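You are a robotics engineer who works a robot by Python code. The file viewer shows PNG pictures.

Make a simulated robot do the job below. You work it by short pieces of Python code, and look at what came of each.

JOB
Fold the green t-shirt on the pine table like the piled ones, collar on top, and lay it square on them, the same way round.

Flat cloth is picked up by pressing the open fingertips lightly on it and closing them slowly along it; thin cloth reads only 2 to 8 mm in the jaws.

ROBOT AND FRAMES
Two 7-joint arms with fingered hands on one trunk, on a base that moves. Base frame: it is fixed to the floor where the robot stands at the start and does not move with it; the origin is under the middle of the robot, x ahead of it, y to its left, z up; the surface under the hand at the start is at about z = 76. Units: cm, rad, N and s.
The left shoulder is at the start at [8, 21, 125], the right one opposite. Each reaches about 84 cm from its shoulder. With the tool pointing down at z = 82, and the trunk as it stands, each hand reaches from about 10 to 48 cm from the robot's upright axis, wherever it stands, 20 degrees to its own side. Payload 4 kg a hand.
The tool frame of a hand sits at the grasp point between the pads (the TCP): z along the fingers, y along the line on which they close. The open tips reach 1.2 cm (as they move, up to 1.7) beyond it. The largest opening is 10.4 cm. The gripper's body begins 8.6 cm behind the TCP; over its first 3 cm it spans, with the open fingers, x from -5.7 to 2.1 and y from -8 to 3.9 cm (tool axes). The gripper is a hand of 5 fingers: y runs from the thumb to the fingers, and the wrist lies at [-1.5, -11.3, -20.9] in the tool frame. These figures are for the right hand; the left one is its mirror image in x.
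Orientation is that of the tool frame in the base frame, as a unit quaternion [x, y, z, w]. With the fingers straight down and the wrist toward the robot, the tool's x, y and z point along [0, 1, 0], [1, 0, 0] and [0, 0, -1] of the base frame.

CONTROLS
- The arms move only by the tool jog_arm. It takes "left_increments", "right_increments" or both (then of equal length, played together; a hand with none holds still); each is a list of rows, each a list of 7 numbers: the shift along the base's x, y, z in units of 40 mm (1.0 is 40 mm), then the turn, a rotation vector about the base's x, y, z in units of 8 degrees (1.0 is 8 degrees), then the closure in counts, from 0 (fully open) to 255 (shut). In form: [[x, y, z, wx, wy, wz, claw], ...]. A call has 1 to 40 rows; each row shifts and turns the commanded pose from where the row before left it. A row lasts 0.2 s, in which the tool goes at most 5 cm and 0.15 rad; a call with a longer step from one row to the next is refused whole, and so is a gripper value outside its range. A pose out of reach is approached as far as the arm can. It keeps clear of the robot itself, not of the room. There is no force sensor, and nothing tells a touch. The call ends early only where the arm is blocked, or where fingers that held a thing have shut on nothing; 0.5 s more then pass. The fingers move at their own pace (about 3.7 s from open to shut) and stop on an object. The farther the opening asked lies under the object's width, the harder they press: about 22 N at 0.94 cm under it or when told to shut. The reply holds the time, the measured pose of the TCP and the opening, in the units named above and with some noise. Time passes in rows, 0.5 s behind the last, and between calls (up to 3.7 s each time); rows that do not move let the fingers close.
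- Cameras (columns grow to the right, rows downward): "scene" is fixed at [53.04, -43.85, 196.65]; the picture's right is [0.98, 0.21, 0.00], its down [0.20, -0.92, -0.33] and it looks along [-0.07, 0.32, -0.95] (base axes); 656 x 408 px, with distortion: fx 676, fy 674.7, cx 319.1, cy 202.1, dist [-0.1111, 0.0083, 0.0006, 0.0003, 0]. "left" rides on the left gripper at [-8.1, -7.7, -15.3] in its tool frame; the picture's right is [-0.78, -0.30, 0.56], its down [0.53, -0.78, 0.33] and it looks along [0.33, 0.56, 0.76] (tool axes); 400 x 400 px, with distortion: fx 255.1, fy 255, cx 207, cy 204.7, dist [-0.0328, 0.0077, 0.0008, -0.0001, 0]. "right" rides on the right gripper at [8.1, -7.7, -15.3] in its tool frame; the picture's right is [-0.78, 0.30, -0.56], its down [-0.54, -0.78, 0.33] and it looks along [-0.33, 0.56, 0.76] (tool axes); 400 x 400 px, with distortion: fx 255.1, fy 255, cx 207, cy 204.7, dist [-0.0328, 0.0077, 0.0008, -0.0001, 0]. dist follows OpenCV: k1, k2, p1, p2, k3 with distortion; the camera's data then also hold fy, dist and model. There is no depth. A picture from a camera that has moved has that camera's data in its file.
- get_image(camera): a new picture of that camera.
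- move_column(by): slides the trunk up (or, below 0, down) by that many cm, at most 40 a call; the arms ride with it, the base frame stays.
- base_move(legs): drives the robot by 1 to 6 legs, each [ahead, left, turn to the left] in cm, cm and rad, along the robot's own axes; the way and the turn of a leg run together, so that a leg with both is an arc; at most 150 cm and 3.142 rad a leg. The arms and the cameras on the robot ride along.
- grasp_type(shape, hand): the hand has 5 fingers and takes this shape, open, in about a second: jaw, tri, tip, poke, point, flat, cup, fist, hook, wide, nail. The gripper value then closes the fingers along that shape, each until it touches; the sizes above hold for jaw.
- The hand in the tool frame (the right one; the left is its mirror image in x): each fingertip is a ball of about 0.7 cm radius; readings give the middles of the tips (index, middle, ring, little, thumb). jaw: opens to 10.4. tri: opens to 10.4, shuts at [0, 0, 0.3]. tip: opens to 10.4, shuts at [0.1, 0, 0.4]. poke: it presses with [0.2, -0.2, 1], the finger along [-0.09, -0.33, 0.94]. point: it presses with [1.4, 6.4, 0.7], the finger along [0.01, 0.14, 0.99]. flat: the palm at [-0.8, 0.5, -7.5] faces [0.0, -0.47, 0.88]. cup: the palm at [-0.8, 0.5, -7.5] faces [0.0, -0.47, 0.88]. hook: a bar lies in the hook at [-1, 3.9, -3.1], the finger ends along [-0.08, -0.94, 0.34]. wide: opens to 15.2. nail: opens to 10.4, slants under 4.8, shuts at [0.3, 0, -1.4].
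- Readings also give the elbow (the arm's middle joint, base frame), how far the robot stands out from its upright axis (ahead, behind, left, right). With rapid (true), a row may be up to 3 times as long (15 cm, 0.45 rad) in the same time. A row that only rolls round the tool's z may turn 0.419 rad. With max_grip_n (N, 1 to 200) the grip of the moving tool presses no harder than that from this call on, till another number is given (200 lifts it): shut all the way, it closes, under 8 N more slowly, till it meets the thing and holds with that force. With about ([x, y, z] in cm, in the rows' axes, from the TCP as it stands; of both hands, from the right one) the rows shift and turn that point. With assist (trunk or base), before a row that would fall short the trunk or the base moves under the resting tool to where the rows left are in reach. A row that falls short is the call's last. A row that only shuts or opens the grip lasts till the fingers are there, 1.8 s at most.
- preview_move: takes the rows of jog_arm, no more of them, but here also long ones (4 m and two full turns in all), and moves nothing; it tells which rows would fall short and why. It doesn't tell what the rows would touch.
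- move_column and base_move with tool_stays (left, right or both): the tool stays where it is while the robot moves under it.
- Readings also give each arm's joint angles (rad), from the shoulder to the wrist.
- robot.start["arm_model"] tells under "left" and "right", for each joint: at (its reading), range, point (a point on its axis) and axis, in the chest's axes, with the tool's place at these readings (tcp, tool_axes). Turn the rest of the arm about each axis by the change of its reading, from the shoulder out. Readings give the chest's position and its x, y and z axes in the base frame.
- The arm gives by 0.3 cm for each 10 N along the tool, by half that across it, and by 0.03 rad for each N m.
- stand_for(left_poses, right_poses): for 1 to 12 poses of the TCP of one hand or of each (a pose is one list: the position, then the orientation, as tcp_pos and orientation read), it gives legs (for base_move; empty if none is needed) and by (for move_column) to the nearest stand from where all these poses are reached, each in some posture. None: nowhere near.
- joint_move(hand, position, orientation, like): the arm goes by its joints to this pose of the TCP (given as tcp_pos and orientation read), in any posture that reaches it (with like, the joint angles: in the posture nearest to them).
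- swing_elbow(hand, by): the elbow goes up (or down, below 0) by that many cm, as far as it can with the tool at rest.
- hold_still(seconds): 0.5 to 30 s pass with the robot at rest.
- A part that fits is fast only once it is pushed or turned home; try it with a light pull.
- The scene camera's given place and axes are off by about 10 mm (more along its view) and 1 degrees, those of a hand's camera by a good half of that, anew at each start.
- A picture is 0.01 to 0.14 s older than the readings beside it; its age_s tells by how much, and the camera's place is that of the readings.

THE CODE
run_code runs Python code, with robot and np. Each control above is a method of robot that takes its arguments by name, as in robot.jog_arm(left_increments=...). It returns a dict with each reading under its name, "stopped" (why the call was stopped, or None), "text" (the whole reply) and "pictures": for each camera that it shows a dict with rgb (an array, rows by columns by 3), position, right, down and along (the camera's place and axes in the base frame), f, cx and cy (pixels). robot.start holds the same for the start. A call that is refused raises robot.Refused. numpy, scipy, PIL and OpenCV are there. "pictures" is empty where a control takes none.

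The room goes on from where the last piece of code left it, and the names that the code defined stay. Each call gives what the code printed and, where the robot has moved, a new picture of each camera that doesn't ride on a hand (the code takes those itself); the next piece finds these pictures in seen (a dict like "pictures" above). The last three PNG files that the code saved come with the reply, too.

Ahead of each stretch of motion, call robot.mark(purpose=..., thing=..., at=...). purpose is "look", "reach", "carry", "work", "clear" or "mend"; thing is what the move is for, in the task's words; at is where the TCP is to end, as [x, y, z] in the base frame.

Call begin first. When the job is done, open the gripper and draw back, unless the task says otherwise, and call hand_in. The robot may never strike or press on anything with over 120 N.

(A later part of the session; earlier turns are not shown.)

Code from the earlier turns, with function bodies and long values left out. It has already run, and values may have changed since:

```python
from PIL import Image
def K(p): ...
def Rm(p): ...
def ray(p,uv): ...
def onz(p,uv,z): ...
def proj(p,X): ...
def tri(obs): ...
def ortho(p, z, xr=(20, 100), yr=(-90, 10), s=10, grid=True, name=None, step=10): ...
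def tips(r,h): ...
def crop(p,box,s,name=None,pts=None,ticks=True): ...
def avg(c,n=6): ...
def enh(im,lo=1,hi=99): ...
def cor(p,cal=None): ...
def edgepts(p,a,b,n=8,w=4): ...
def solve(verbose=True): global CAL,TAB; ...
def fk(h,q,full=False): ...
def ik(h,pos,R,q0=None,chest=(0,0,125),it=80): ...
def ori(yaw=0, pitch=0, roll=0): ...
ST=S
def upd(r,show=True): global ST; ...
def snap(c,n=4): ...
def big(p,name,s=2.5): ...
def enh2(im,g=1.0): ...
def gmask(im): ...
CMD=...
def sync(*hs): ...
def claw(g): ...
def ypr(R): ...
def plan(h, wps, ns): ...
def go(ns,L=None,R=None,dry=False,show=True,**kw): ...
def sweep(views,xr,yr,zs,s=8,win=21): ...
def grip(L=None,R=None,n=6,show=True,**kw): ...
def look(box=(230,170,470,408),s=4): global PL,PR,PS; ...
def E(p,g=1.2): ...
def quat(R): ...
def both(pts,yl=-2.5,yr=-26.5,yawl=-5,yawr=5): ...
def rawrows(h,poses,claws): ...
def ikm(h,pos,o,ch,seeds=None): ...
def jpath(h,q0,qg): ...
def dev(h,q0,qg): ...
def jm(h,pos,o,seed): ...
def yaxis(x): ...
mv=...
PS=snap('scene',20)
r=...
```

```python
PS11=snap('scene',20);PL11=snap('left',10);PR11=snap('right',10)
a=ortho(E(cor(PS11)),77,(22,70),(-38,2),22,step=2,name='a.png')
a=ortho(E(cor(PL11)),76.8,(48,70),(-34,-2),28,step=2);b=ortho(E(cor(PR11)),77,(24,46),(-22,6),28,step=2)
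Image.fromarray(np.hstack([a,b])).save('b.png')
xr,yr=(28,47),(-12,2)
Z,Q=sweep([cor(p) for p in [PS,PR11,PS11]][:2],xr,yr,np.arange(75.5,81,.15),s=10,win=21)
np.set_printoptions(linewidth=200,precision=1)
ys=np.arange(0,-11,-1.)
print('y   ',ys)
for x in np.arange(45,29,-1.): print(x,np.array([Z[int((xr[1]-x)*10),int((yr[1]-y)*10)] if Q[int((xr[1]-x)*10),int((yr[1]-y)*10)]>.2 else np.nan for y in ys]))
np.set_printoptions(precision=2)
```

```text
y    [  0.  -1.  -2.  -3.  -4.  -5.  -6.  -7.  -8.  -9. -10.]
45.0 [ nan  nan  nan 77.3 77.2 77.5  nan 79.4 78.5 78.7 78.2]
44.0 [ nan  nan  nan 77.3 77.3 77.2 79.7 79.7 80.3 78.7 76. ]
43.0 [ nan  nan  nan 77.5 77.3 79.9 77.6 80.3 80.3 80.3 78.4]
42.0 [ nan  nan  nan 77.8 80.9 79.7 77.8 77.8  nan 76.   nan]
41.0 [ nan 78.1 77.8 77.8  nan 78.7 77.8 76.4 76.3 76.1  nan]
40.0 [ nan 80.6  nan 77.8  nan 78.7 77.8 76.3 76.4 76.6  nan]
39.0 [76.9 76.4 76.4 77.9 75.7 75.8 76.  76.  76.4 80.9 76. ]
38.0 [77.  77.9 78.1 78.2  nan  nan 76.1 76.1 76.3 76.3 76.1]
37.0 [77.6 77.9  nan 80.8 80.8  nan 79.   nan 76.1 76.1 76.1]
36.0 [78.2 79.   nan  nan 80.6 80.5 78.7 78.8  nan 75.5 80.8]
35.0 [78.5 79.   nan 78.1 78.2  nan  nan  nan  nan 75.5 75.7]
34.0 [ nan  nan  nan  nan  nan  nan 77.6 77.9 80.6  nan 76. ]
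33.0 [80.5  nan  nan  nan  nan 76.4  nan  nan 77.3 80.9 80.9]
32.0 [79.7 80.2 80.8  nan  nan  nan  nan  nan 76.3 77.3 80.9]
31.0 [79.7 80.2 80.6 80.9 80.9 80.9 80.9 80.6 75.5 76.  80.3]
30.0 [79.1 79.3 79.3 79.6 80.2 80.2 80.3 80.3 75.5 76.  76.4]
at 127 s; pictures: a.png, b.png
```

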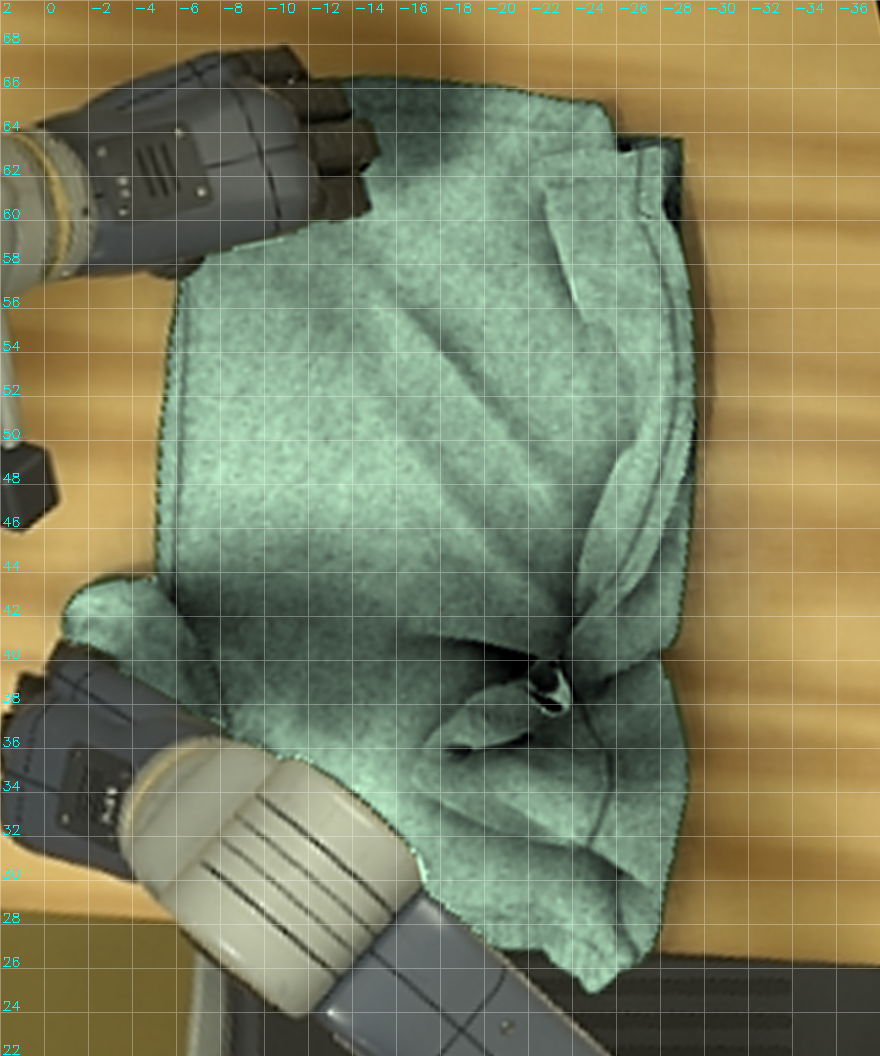

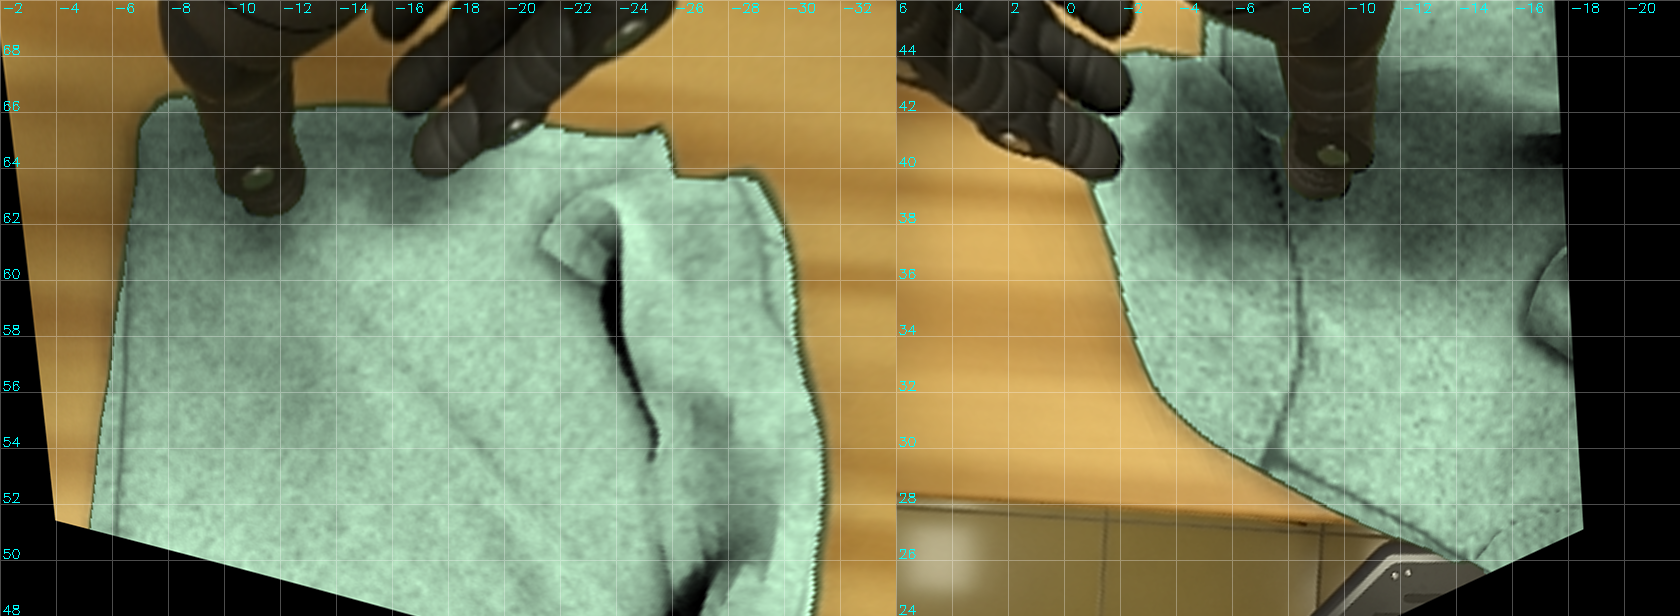

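```python
mv=dict(ns=[5,3],L=[([61.6,-7.6,81],(-82,0),claw(2.8)),([61.6,-7.7,77.1],)],R=[([35,-3.2,81.5],(98,0),claw(3.4)),([35,-3.0,77.2],)])
r=go(**mv,dry=True)
if 'every row' in r['text']:
    robot.mark(purpose='reach',thing='left sleeve and left side edge of the green t-shirt',at=[35,-3,77.2])
    r=go(**mv)
    if not r['stopped']:
        a=crop(E(snap('left')),(100,140,400,400),2.5);c=crop(E(snap('right')),(30,140,330,400),2.5)
        grip(L=255,R=255,n=1)
        b=crop(E(snap('left')),(100,140,400,400),2.5);d=crop(E(snap('right')),(30,140,330,400),2.5)
        Image.fromarray(np.vstack([np.hstack([a,b]),np.hstack([c,d])])).save('a.png');print(ST['left_fingertips'],ST['right_fingertips'])
```

```text
left rows 8 max step 1.7 cm 3.35 deg
right rows 8 max step 1.78 cm 5.03 deg
every row is in reach
left fingertips at the last pose, as now bent (base frame): [[61.3, -9.6, 76.7], [63.0, -9.4, 76.7], [64.7, -9.2, 77.0], [66.2, -9.2, 78.3], [61.3, -5.5, 76.8]]
right fingertips at the last pose, as now bent (base frame): [[34.0, -0.4, 76.8], [35.7, -0.1, 76.9], [37.3, 0.2, 77.2], [38.7, 0.5, 78.4], [35.3, -5.7, 76.9]]
t 129.5 stopped None
left [61.61, -7.57, 77.36] [0.998, 0.071, -0.001, 0.003] gap 2.64 q [0.309, 0.927, -0.906, 0.737, 1.318, -1.244, -1.321] elb [32.6, 12.6, 100.2]
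right [34.94, -2.9, 77.34] [-0.069, 0.998, -0.001, 0.004] gap 3.41 q [-0.677, 0.304, -0.068, 1.485, 0.541, -1.403, -0.951] elb [16.6, -33.6, 89.9]
base [2.9, -16.89, 0.0] chest [3.14, -16.86, 119.13]
left err [0.01 0.13 0.26] ypr [-81.9   0.3  -0.1]
right err [-0.06  0.1   0.14] ypr [97.9 -0.1 -0.4]
t 132.4 stopped None
left [61.67, -7.61, 77.44] [0.998, 0.071, 0.0, 0.0] gap 0.0 q [0.307, 0.93, -0.908, 0.738, 1.314, -1.244, -1.314] elb [32.7, 12.59, 100.2]
right [35.04, -2.92, 77.41] [-0.069, 0.998, 0.0, 0.004] gap 0.0 q [-0.675, 0.304, -0.068, 1.489, 0.541, -1.403, -0.953] elb [16.6, -33.6, 89.9]
base [2.91, -16.88, 0.0] chest [3.16, -16.86, 119.12]
[[-0.7, 0.48, 0.53], [1.04, 0.29, 0.44], [2.9, 0.09, 0.03], [4.27, 0.19, -1.16], [0.02, -0.79, 0.59]] [[0.64, 0.43, 0.43], [-0.73, 0.12, 0.52], [-2.78, -0.07, 0.01], [-4.36, 0.18, -1.26], [0.09, -0.93, 0.46]]
at 133 s; pictures: scene, a.png
```

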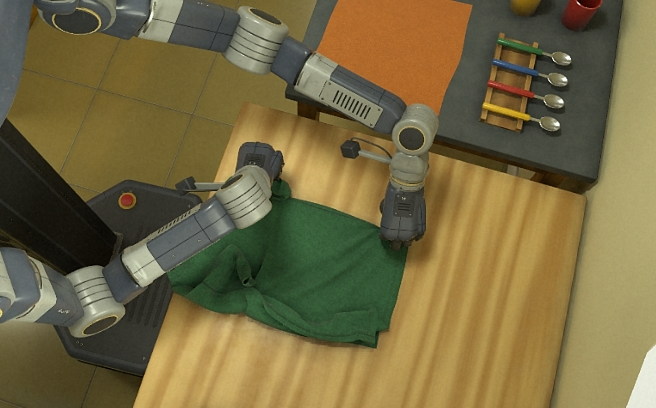

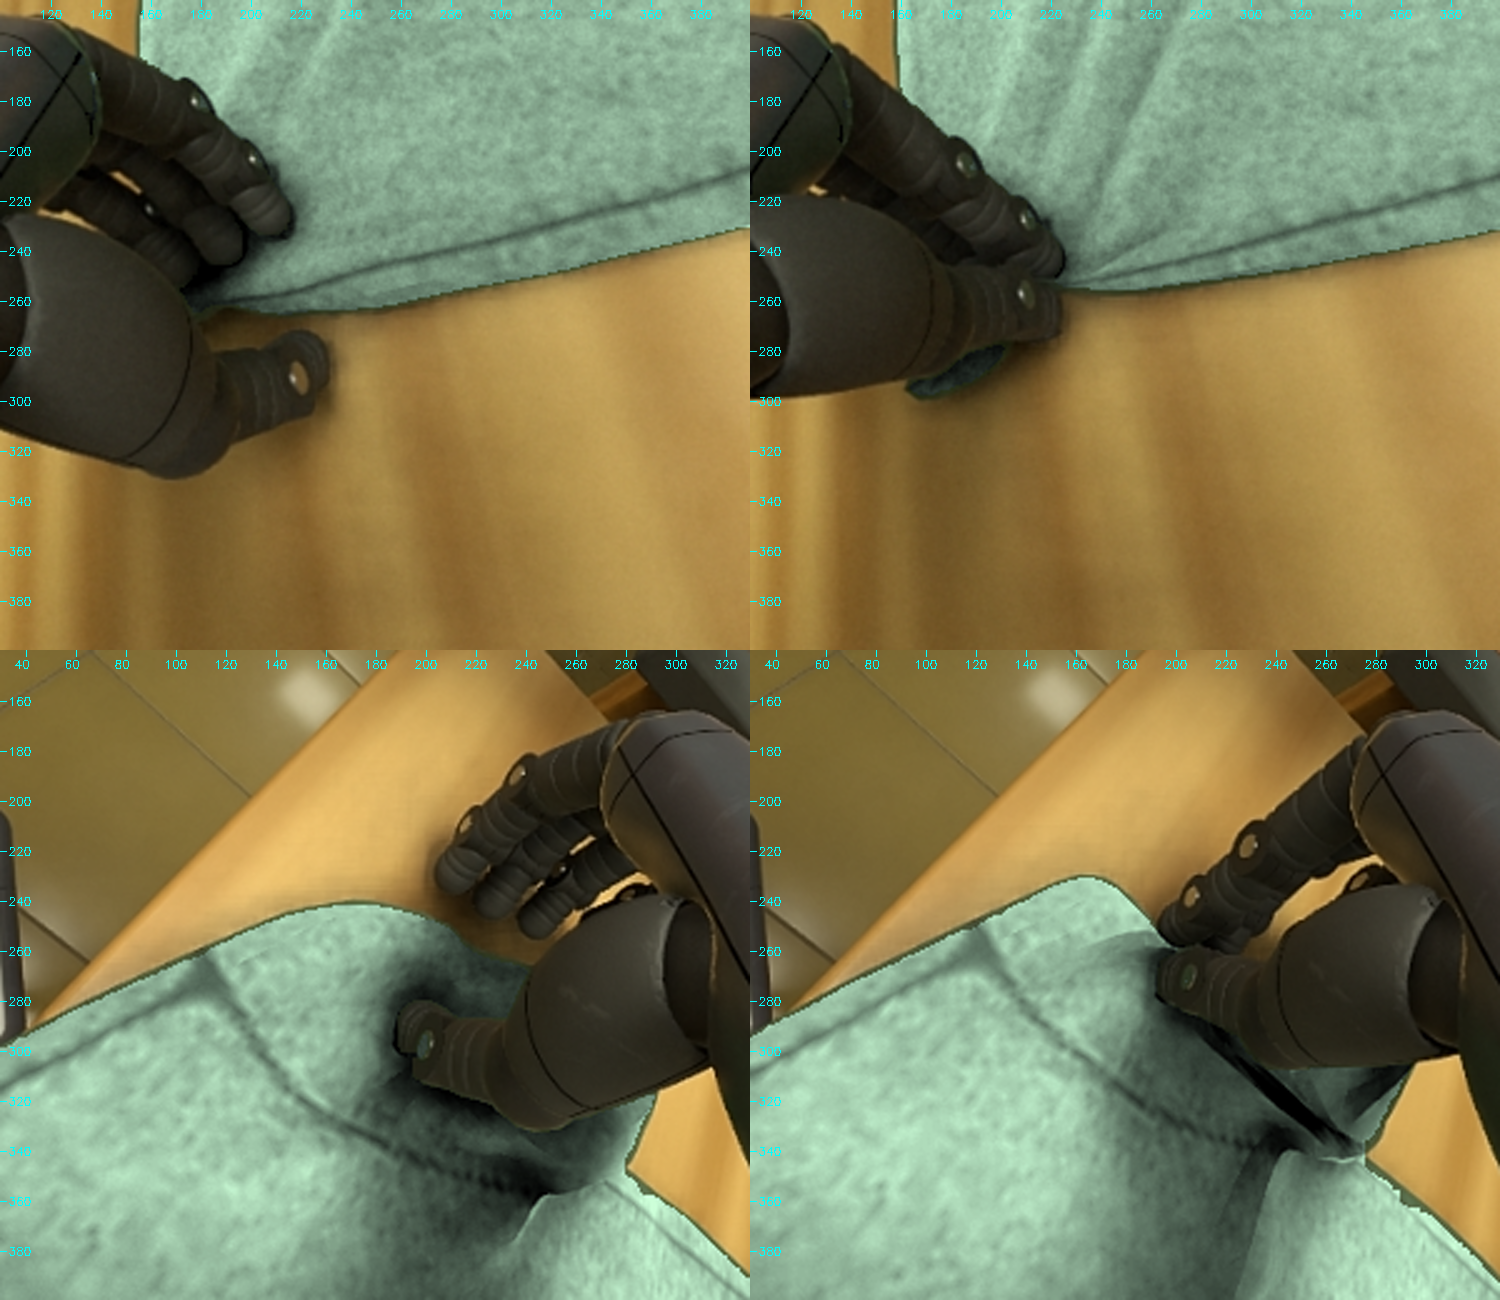

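```python
mv=dict(ns=[4,4,4],L=[([61.6,-8.9,80.2],(-82,-4)),([61.6,-11.8,80.8],(-82,-10)),([61.6,-14.2,79.2],(-82,-15))],R=[([35,-5.3,82.5],(95,6)),([35,-11,84.3],(92,14)),([35,-16.8,81.3],(88,22))])
r=go(**mv,dry=True)
if 'every row' in r['text']:
    robot.mark(purpose='work',thing='green t-shirt: fold the left side in',at=[35,-16.8,81.3])
    go(**mv)
    look((130,150,430,390),3.5)
    ortho(E(cor(PS)),77.3,(22,70),(-38,2),22,step=2,name='a.png')
```

```text
left rows 12 max step 1.03 cm 1.6 deg
right rows 12 max step 2.04 cm 2.76 deg
every row is in reach
left fingertips at the last pose, as now bent (base frame): [[61.0, -14.5, 78.6], [62.7, -14.1, 78.8], [64.4, -13.6, 79.1], [65.9, -14.0, 80.3], [61.5, -13.2, 78.9]]
right fingertips at the last pose, as now bent (base frame): [[34.2, -16.3, 81.1], [35.6, -16.4, 80.9], [37.7, -16.8, 81.3], [39.2, -17.2, 82.5], [34.8, -17.5, 80.6]]
t 138.7 stopped None
left [61.6, -14.01, 79.22] [0.989, 0.07, -0.011, -0.131] gap 0.0 q [0.066, 1.07, -1.025, 0.682, 1.169, -1.264, -0.986] elb [36.6, 7.5, 103.8]
right [35.02, -16.74, 81.31] [0.019, 0.981, 0.192, 0.004] gap 0.0 q [-0.344, -0.084, 0.216, 1.827, 1.028, -1.517, -1.337] elb [6.6, -39.0, 89.3]
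base [2.9, -16.89, 0.0] chest [3.26, -16.92, 119.06]
left err [0.   0.19 0.02] ypr [-81.9 -15.1  -0.2]
right err [0.02 0.06 0.01] ypr [87.8 22.1 -0. ]
at 139 s; pictures: scene, b.png, c.png, a.png
```

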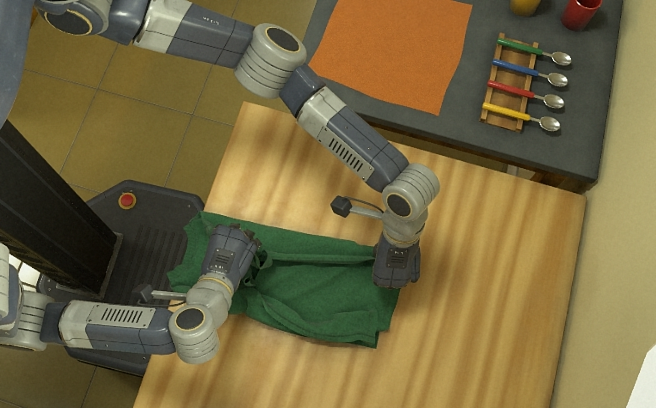

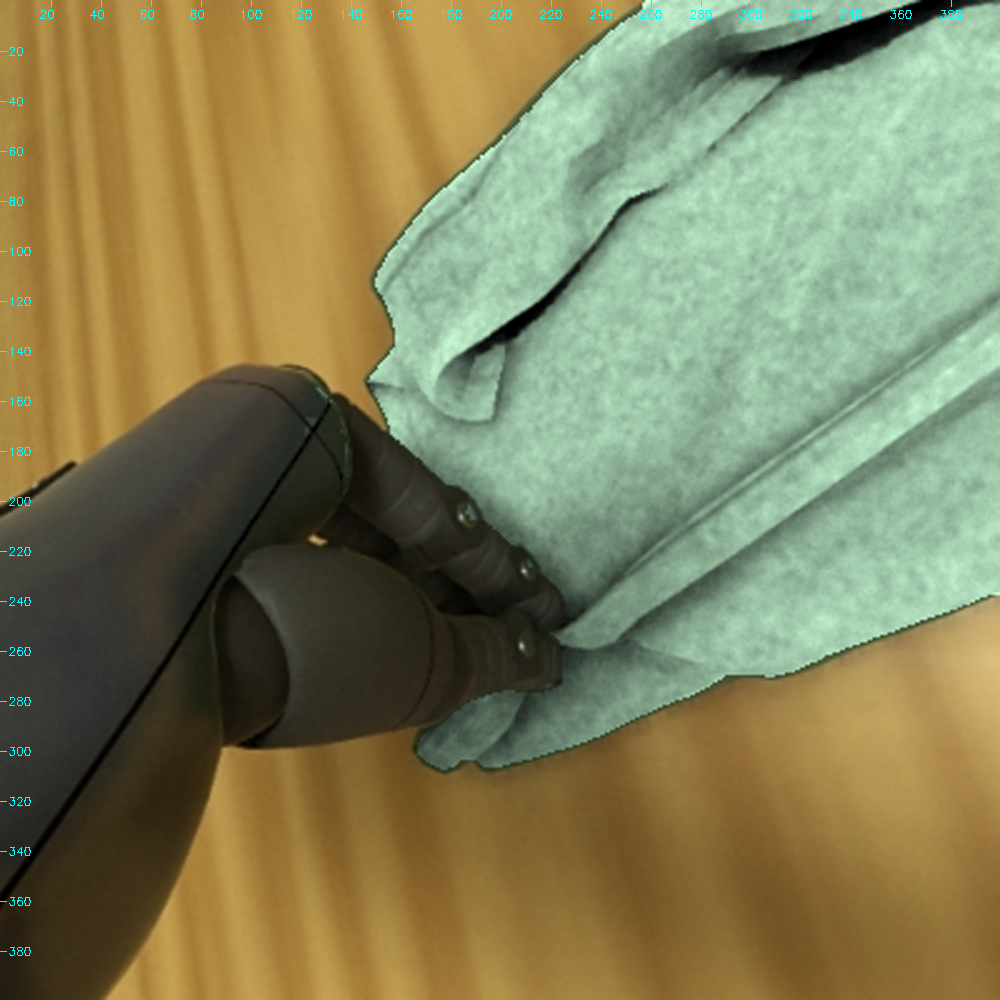

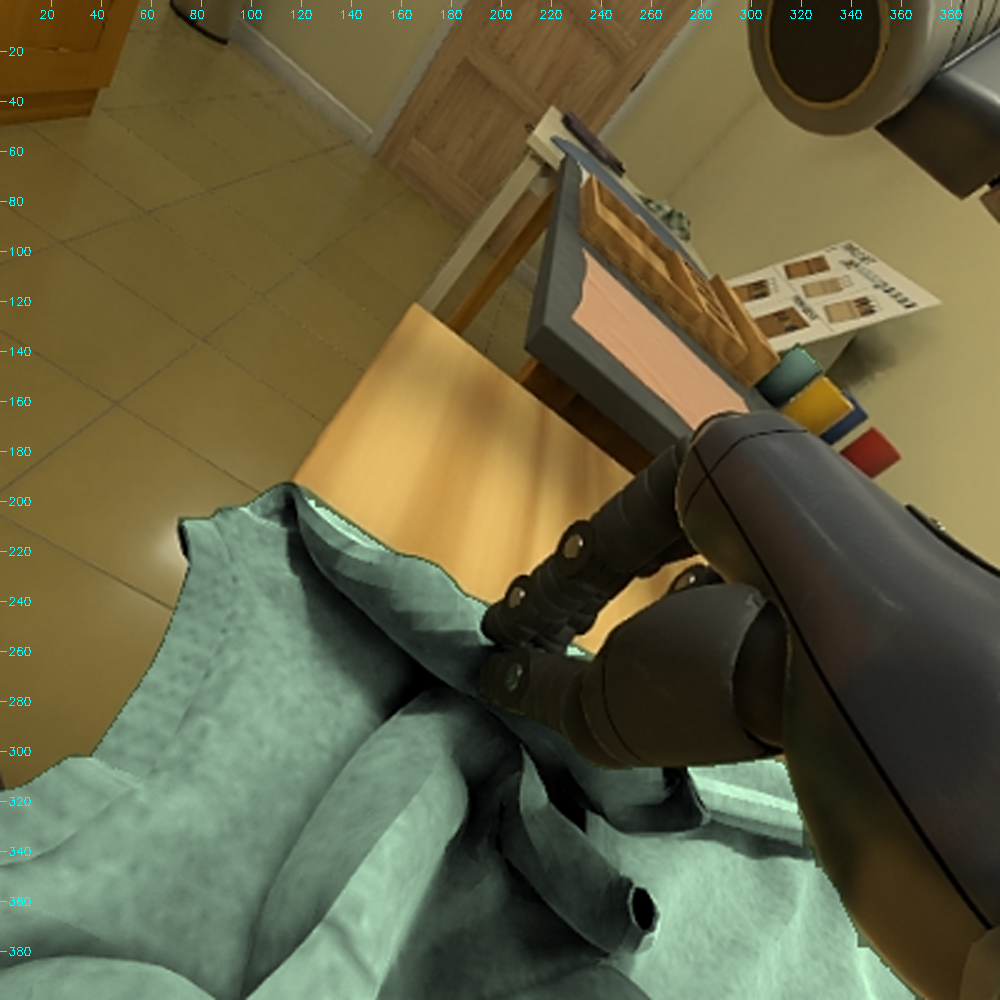

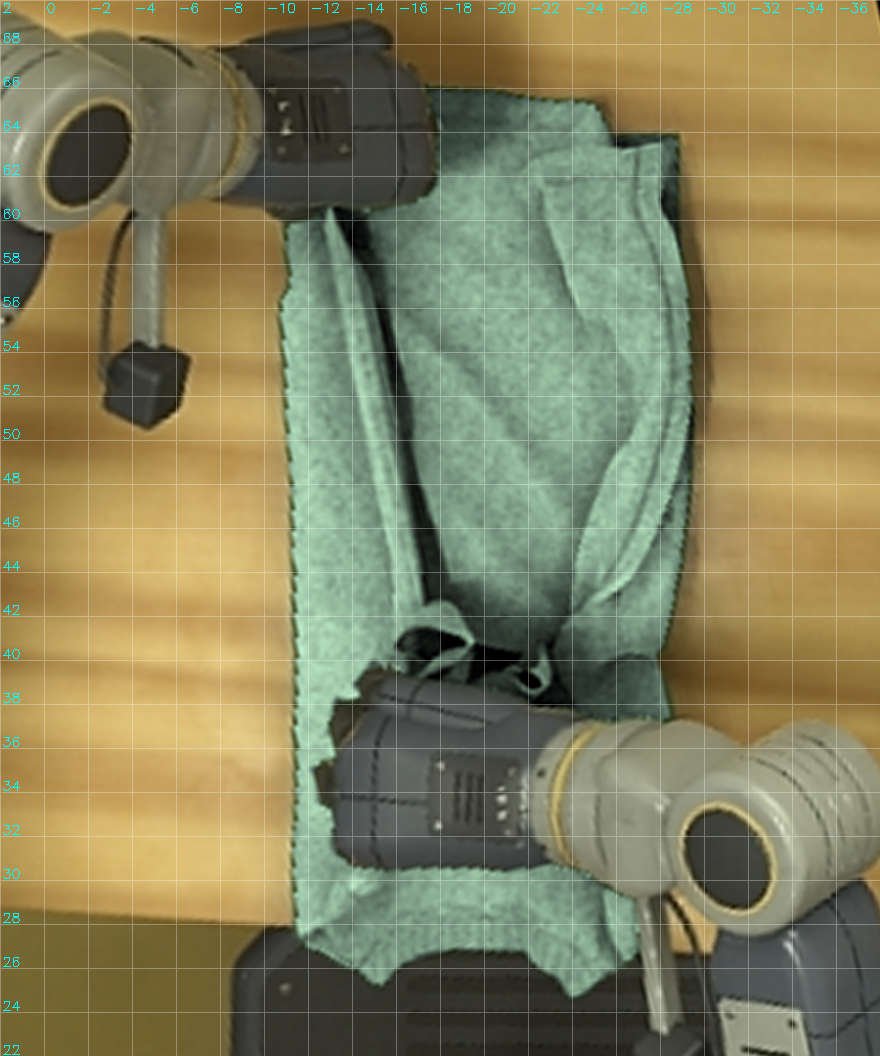

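```python
r=go(ns=[3],L=[([61.6,-15.7,78.2],(-82,-15))],R=[([35,-17.5,80.2],(88,22))],show=False)
if not r['stopped']:
    robot.mark(purpose='clear',thing='left side of the green t-shirt',at=[34,-30,88])
    r=grip(L=claw(2.0),R=claw(2.4),n=1,show=False)
if not r['stopped']:
    r=go(ns=[5,3,5],L=[([61.6,-19.5,78.1],(-82,-8)),([60.5,-20,83],(-76,0)),([56,-10,91],(-60,0),claw(5))],R=[([35,-22,80.0],(88,12)),([34.8,-25.5,84],(84,5)),([33,-36,90],(70,0),claw(5))])
look((130,150,430,390),3.5)
ortho(E(cor(PS)),77.3,(22,70),(-38,2),22,step=2,name='a.png')
```

```text
t 147.1 stopped None
left [55.97, -9.86, 91.03] [0.966, 0.258, 0.0, -0.002] gap 5.02 q [0.534, 0.89, -0.993, 1.499, 1.051, -1.374, -0.429] elb [29.6, 17.0, 99.4]
right [32.9, -35.98, 90.01] [0.176, 0.984, 0.003, -0.001] gap 4.82 q [-1.401, -0.728, 1.522, 2.229, 1.316, -1.566, -0.771] elb [5.6, -57.3, 96.8]
base [2.9, -16.89, 0.0] chest [3.2, -16.97, 119.12]
left err [-0.03  0.14  0.03] ypr [-60.1  -0.2   0.1]
right err [-0.1   0.02  0.01] ypr [69.7  0.3  0.2]
at 147 s; pictures: scene, b.png, c.png, a.png
```

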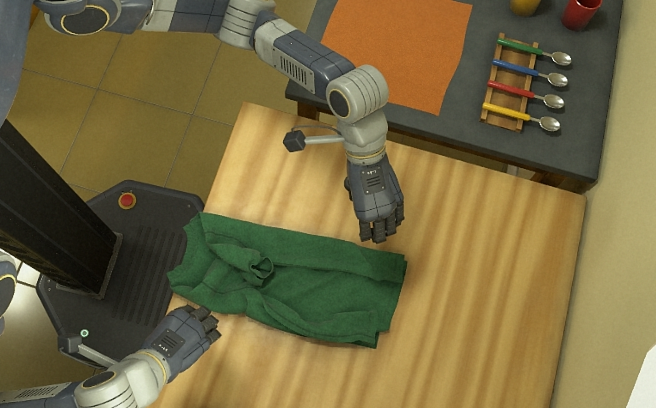

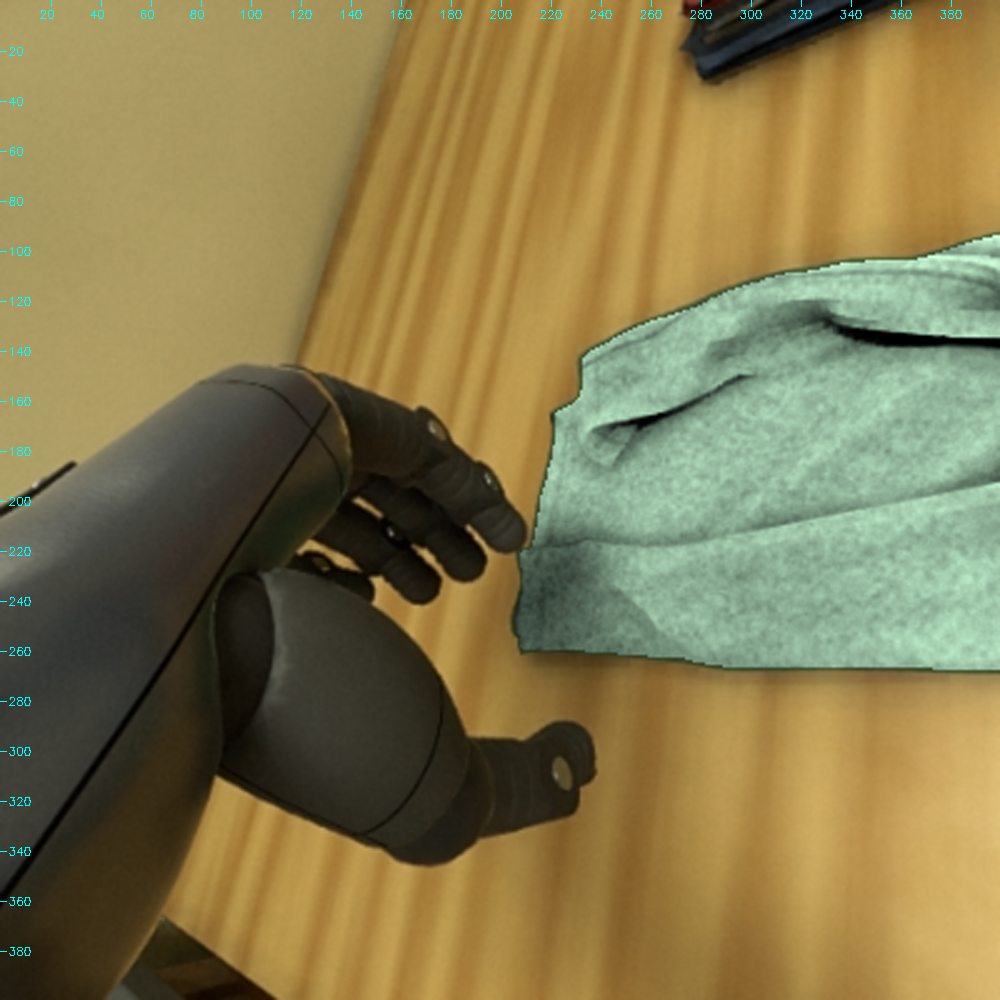

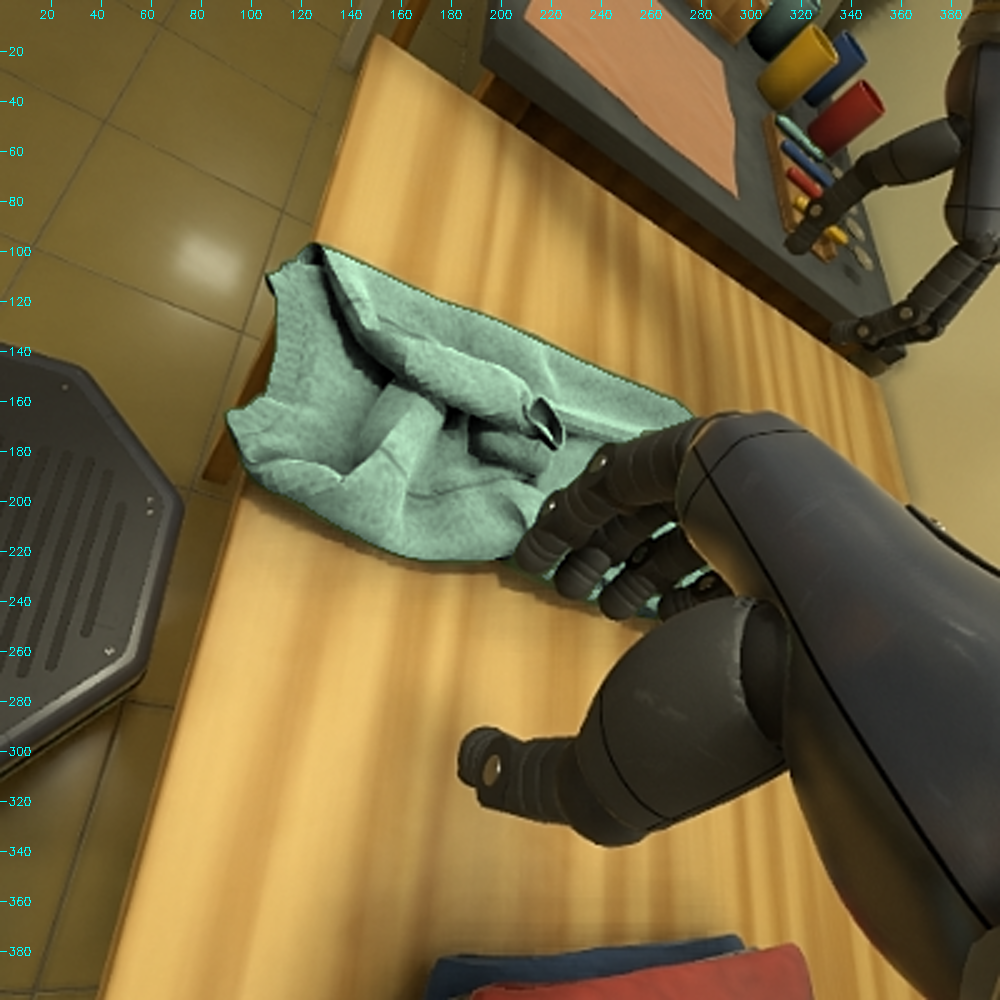

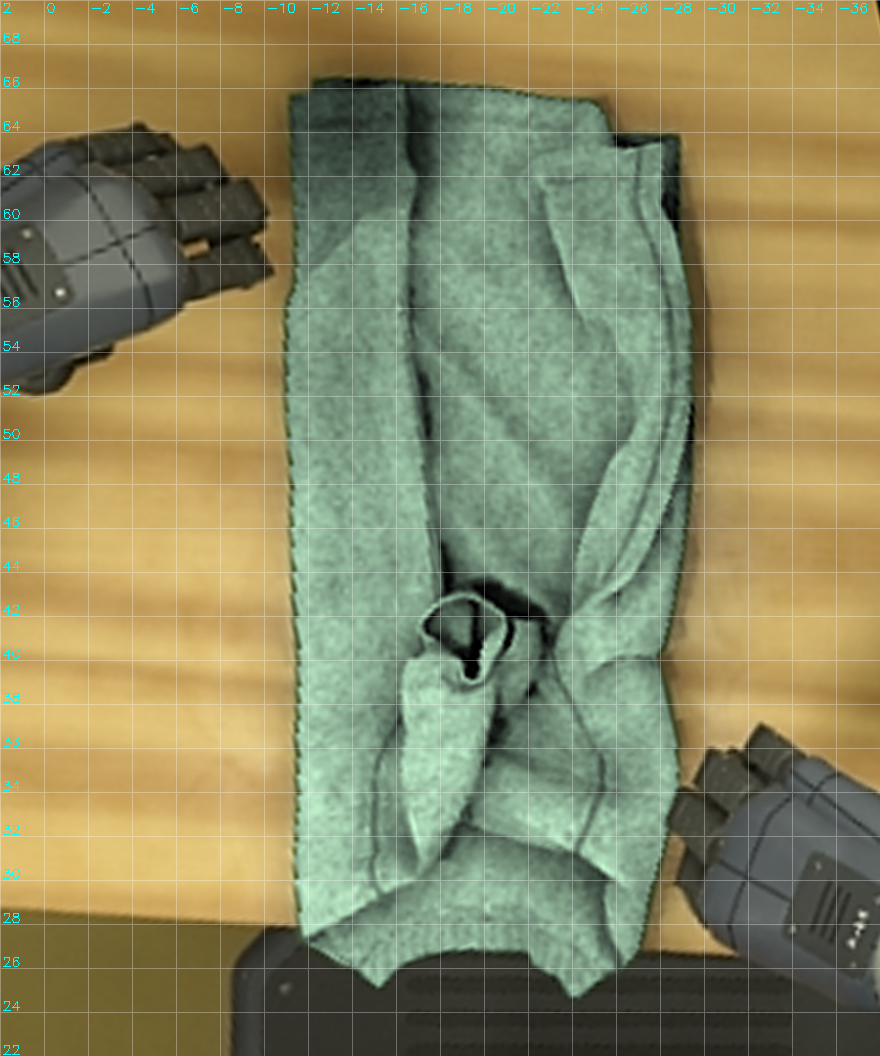

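```python
PS12=snap('scene',24);PL12=snap('left',12);PR12=snap('right',12)
xr,yr=(23,68),(-32,-9)
Z,Q=sweep([cor(p) for p in [PS12,PR12]],xr,yr,np.arange(75.5,83,.15),s=8,win=18)
Z2,Q2=sweep([cor(p) for p in [PS12,PL12]],xr,yr,np.arange(75.5,83,.15),s=8,win=18)
np.set_printoptions(linewidth=200,precision=1)
ys=np.arange(-11,-30,-1.5)
print('y   ',ys)
for x in np.arange(65,24,-2.):
    z_,q_=(Z2,Q2) if x>47 else (Z,Q)
    print(x,np.array([z_[int((xr[1]-x)*8),int((yr[1]-y)*8)] if q_[int((xr[1]-x)*8),int((yr[1]-y)*8)]>.25 else np.nan for y in ys]))
np.set_printoptions(precision=2)
a=crop(E(PS12),(160,200,300,330),7);b=crop(E(PR12),(85,90,240,230),6.5)
Image.fromarray(np.hstack([a,b])).save('a.png')
a=crop(E(PS12),(300,230,415,360),7);b=crop(E(PL12),(200,95,340,275),5.06)
Image.fromarray(np.hstack([a,b[:910]])).save('b.png')
```

```text
y    [-11.  -12.5 -14.  -15.5 -17.  -18.5 -20.  -21.5 -23.  -24.5 -26.  -27.5 -29. ]
65.0 [75.5 77.3 79.4  nan 76.7 76.6 76.6 76.4 76.6 76.6 76.6 76.7 77. ]
63.0 [75.5 77.3 77.2 77.6 77.3 76.7 76.6 76.7 77.5 77.  81.1 76.7 77.2]
61.0 [75.5 75.5 77.3 77.3 77.2 76.7 76.6 76.7 78.4 78.2 78.5 77.  77.5]
59.0 [76.1 76.3 77.5 77.2 77.  76.9 76.6  nan 77.9 77.9 78.1 77.  77.2]
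57.0 [76.3 77.3 77.5 77.3 77.2 76.9 77.  77.  77.6 77.6 78.4 78.7 77.2]
55.0 [76.7 77.5 77.3 77.5 77.5 77.  76.9 76.9 77.5 82.9 78.8 78.8 77.6]
53.0 [76.6 77.5 77.2 77.6 77.6 77.3 77.  76.7 76.7 76.7 78.5 78.8 77.8]
51.0 [76.9 77.3 77.2 77.8 77.6 77.5 77.2 77.2 76.6 76.6 78.5 79.  77.3]
49.0 [76.3 77.3 77.2 77.6 77.8 77.6 76.7 77.2 77.  78.1 78.1 79.1 77.5]
47.0 [77.3 77.5 77.  78.5 79.4 77.8  nan  nan 81.4 81.7 80.  76.1 75.5]
45.0 [77.5 77.5 78.1 78.2 78.8 78.1 78.2 79.1 81.2 81.4  nan 81.4 75.5]
43.0 [77.6 77.8 78.2 81.8 79.   nan  nan 77.  79.4 80.2  nan  nan 75.7]
41.0 [80.5 77.9 78.2 75.7 75.7 81.8 78.4 80.5 80.5 79.  75.7 75.7 75.8]
39.0 [80.2 77.9 78.1 79.4 79.4 80.3 80.8 80.3 78.7 79.  79.1 75.5 75.8]
37.0 [77.3 77.5 76.7 79.4 79.6 79.9 79.3 77.8 77.9 78.1 78.2 75.7 76.3]
35.0 [77.2 77.2 77.  81.5 79.4 79.6 78.8 78.2 78.2 77.5 77.3 77.  75.5]
33.0 [77.3 77.3 77.2 81.5 79.3 79.1 78.7 78.5 79.3 79.3 78.8 77.2 77. ]
31.0 [77.3 77.3 81.4 81.5 77.5 76.9 76.7 77.  77.8 79.3 79.1 79.6 80. ]
29.0 [77.5 77.8 78.1 77.5 77.5 76.4 76.4 76.6 76.9 78.5 78.7 75.5 75.5]
27.0 [ nan  nan 77.5 77.5 82.3 76.1 76.  76.1 77.3 78.1 78.2 75.5 75.7]
25.0 [ nan  nan  nan  nan  nan 79.7 79.9 79.4 78.8 78.1 77.  81.5 77.8]
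at 147 s; pictures: a.png, b.png
```

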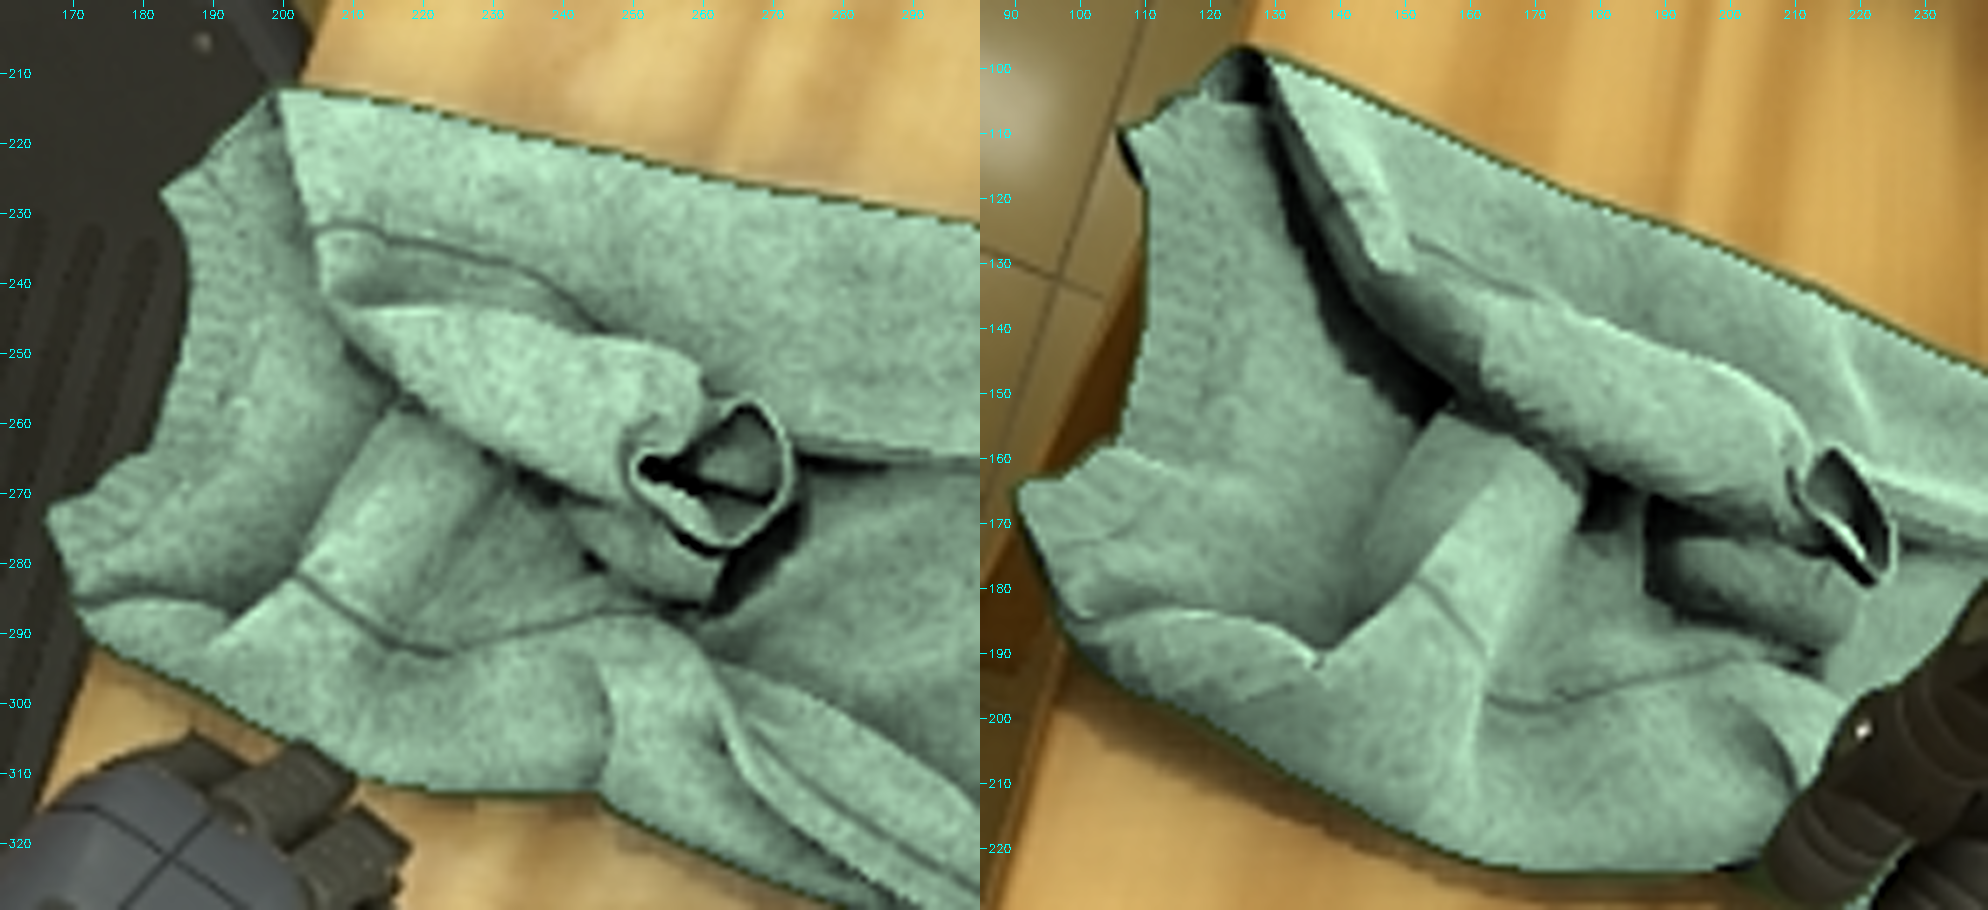

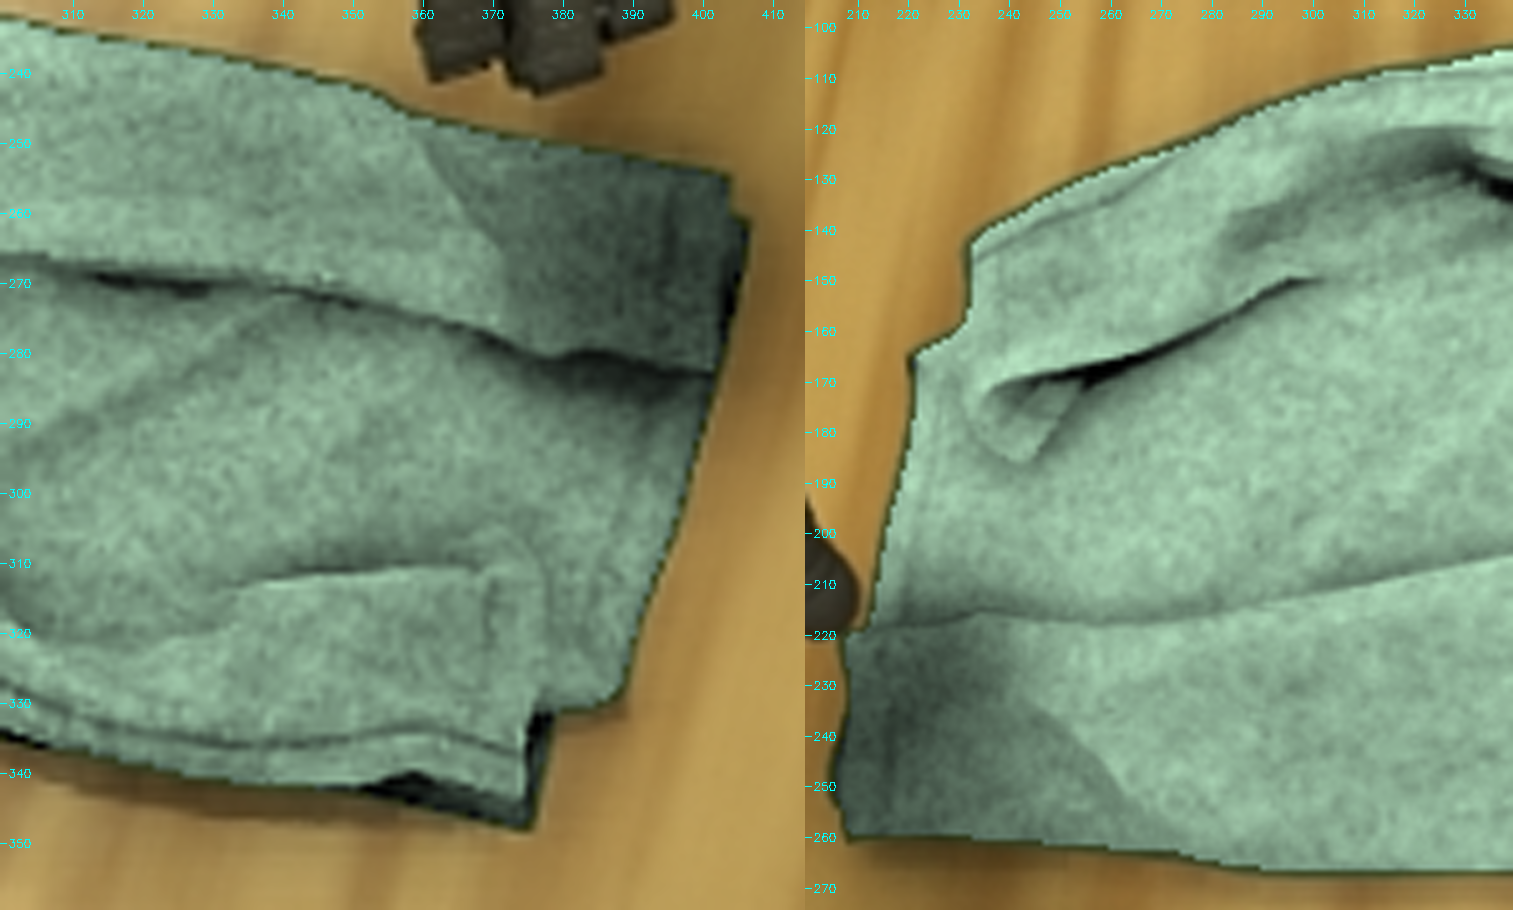

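```python
robot.mark(purpose='reach',thing='sleeves of the green t-shirt (to pat them flat)',at=[39,-21,72])
r=upd(robot.grasp_type(shape='flat',hand='left'),False);CMD['left']['c']=0
T=np.array(ST['left_fingertips']);print(T,ST['left_finger_gap'])
nrm=np.array([0,-.47,.88]);nrm/=np.linalg.norm(nrm);palm=np.array([.8,.5,-7.5]);fw=np.array([0,nrm[2],-nrm[1]])
print('below palm',(T-palm)@nrm+.7,'ahead',(T-palm)@fw)
crop(E(snap('left')),(0,0,400,400),2,'a.png')
```

```text
[[-1.13  9.2  -2.12]
 [ 0.92 10.43 -1.67]
 [ 3.21  9.26 -1.79]
 [ 5.39  7.08 -3.06]
 [-4.5   5.3  -4.47]] 9.59
below palm [1.35 1.16 1.61 1.52 1.11] ahead [10.21 11.51 10.42  7.9   5.66]
at 148 s; pictures: scene, a.png
```

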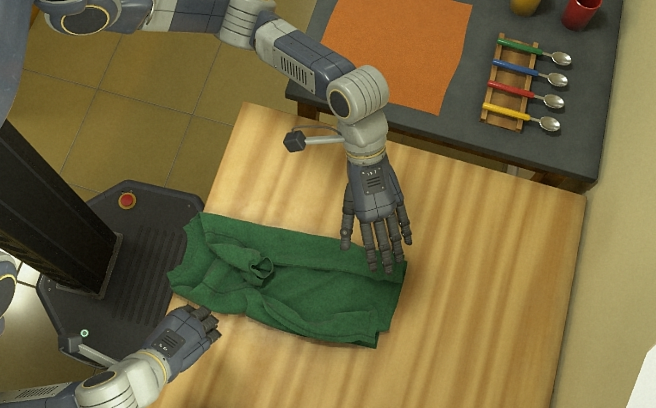

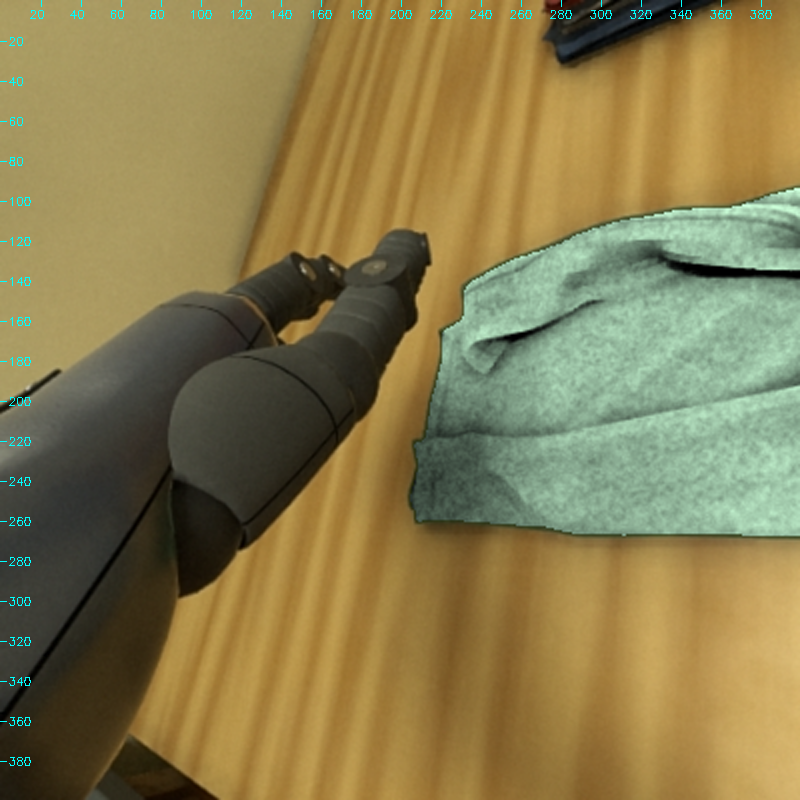

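```python
def palm_tcp(h,pw,o):
    return np.array(pw,float)-ori(*o)@np.array([.8 if h=='left' else -.8,.5,-7.5])
o=(-85,29)
mv=dict(ns=[10,5],L=[(palm_tcp('left',[38.5,-17.3,86],o),o),(palm_tcp('left',[38.5,-17.5,78.3],o),o)])
r=go(**mv,dry=True)
q=np.array(ST['left_joint angles']);ch=np.array(ST['chest position'])
for p_,R__,_ in plan('left',mv['L'],mv['ns'])[1]:
    q,e,el=ik('left',p_,R__,q,ch)
print(q,e,el,fk('left',q,True)[2][5]+ch)
```

```text
left rows 15 max step 3.21 cm 5.41 deg
every row is in reach
left fingertips at the last pose, as now bent (base frame): [[37.5, -27.7, 77.8], [39.7, -28.8, 78.0], [41.8, -27.5, 77.5], [43.8, -24.9, 77.7], [33.7, -23.5, 78.0]]
[ 1.15 -0.06 -1.25  1.36  1.13 -1.3  -1.71] 0.011486589053711567 [ 8.22  2.61 89.22] [37.71 -0.63 84.29]
at 148 s; pictures: scene
```

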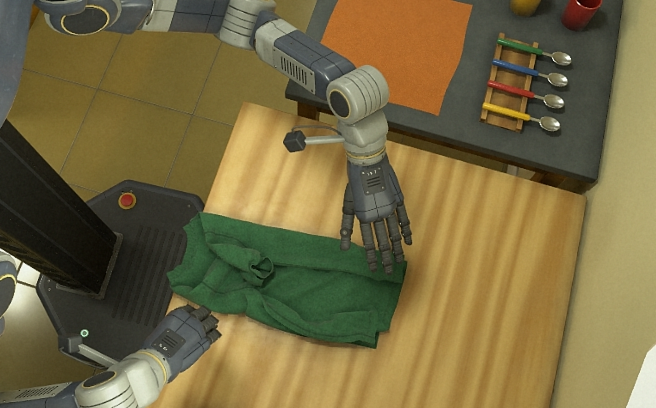

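```python
robot.mark(purpose='work',thing='green t-shirt: pat the sleeves flat',at=[float(v) for v in palm_tcp('left',[38.5,-17.5,78.3],o)])
r=go(**mv)
a=crop(E(snap('right')),(60,60,300,260),4);Image.fromarray(a).save('a.png');print(ST['left_fingertips'])
```

```text
t 151.5 stopped None
left [37.98, -20.62, 71.49] [0.968, 0.043, 0.009, 0.248] gap 0.0 q [1.131, -0.065, -1.223, 1.367, 1.124, -1.307, -1.702] elb [8.1, 2.5, 89.2]
right [32.89, -35.99, 89.99] [0.175, 0.985, 0.003, -0.001] gap 4.82 q [-1.408, -0.728, 1.525, 2.227, 1.314, -1.567, -0.768] elb [5.8, -57.4, 96.8]
base [2.9, -16.89, 0.0] chest [3.11, -17.01, 119.09]
left err [-0.    0.14 -0.01] ypr [-84.8  28.7  -0.3]
[[-1.03, 9.79, -2.47], [1.15, 10.64, -1.89], [3.34, 9.77, -2.39], [5.56, 7.35, -3.35], [-4.04, 5.6, -4.71]]
at 152 s; pictures: scene, a.png
```

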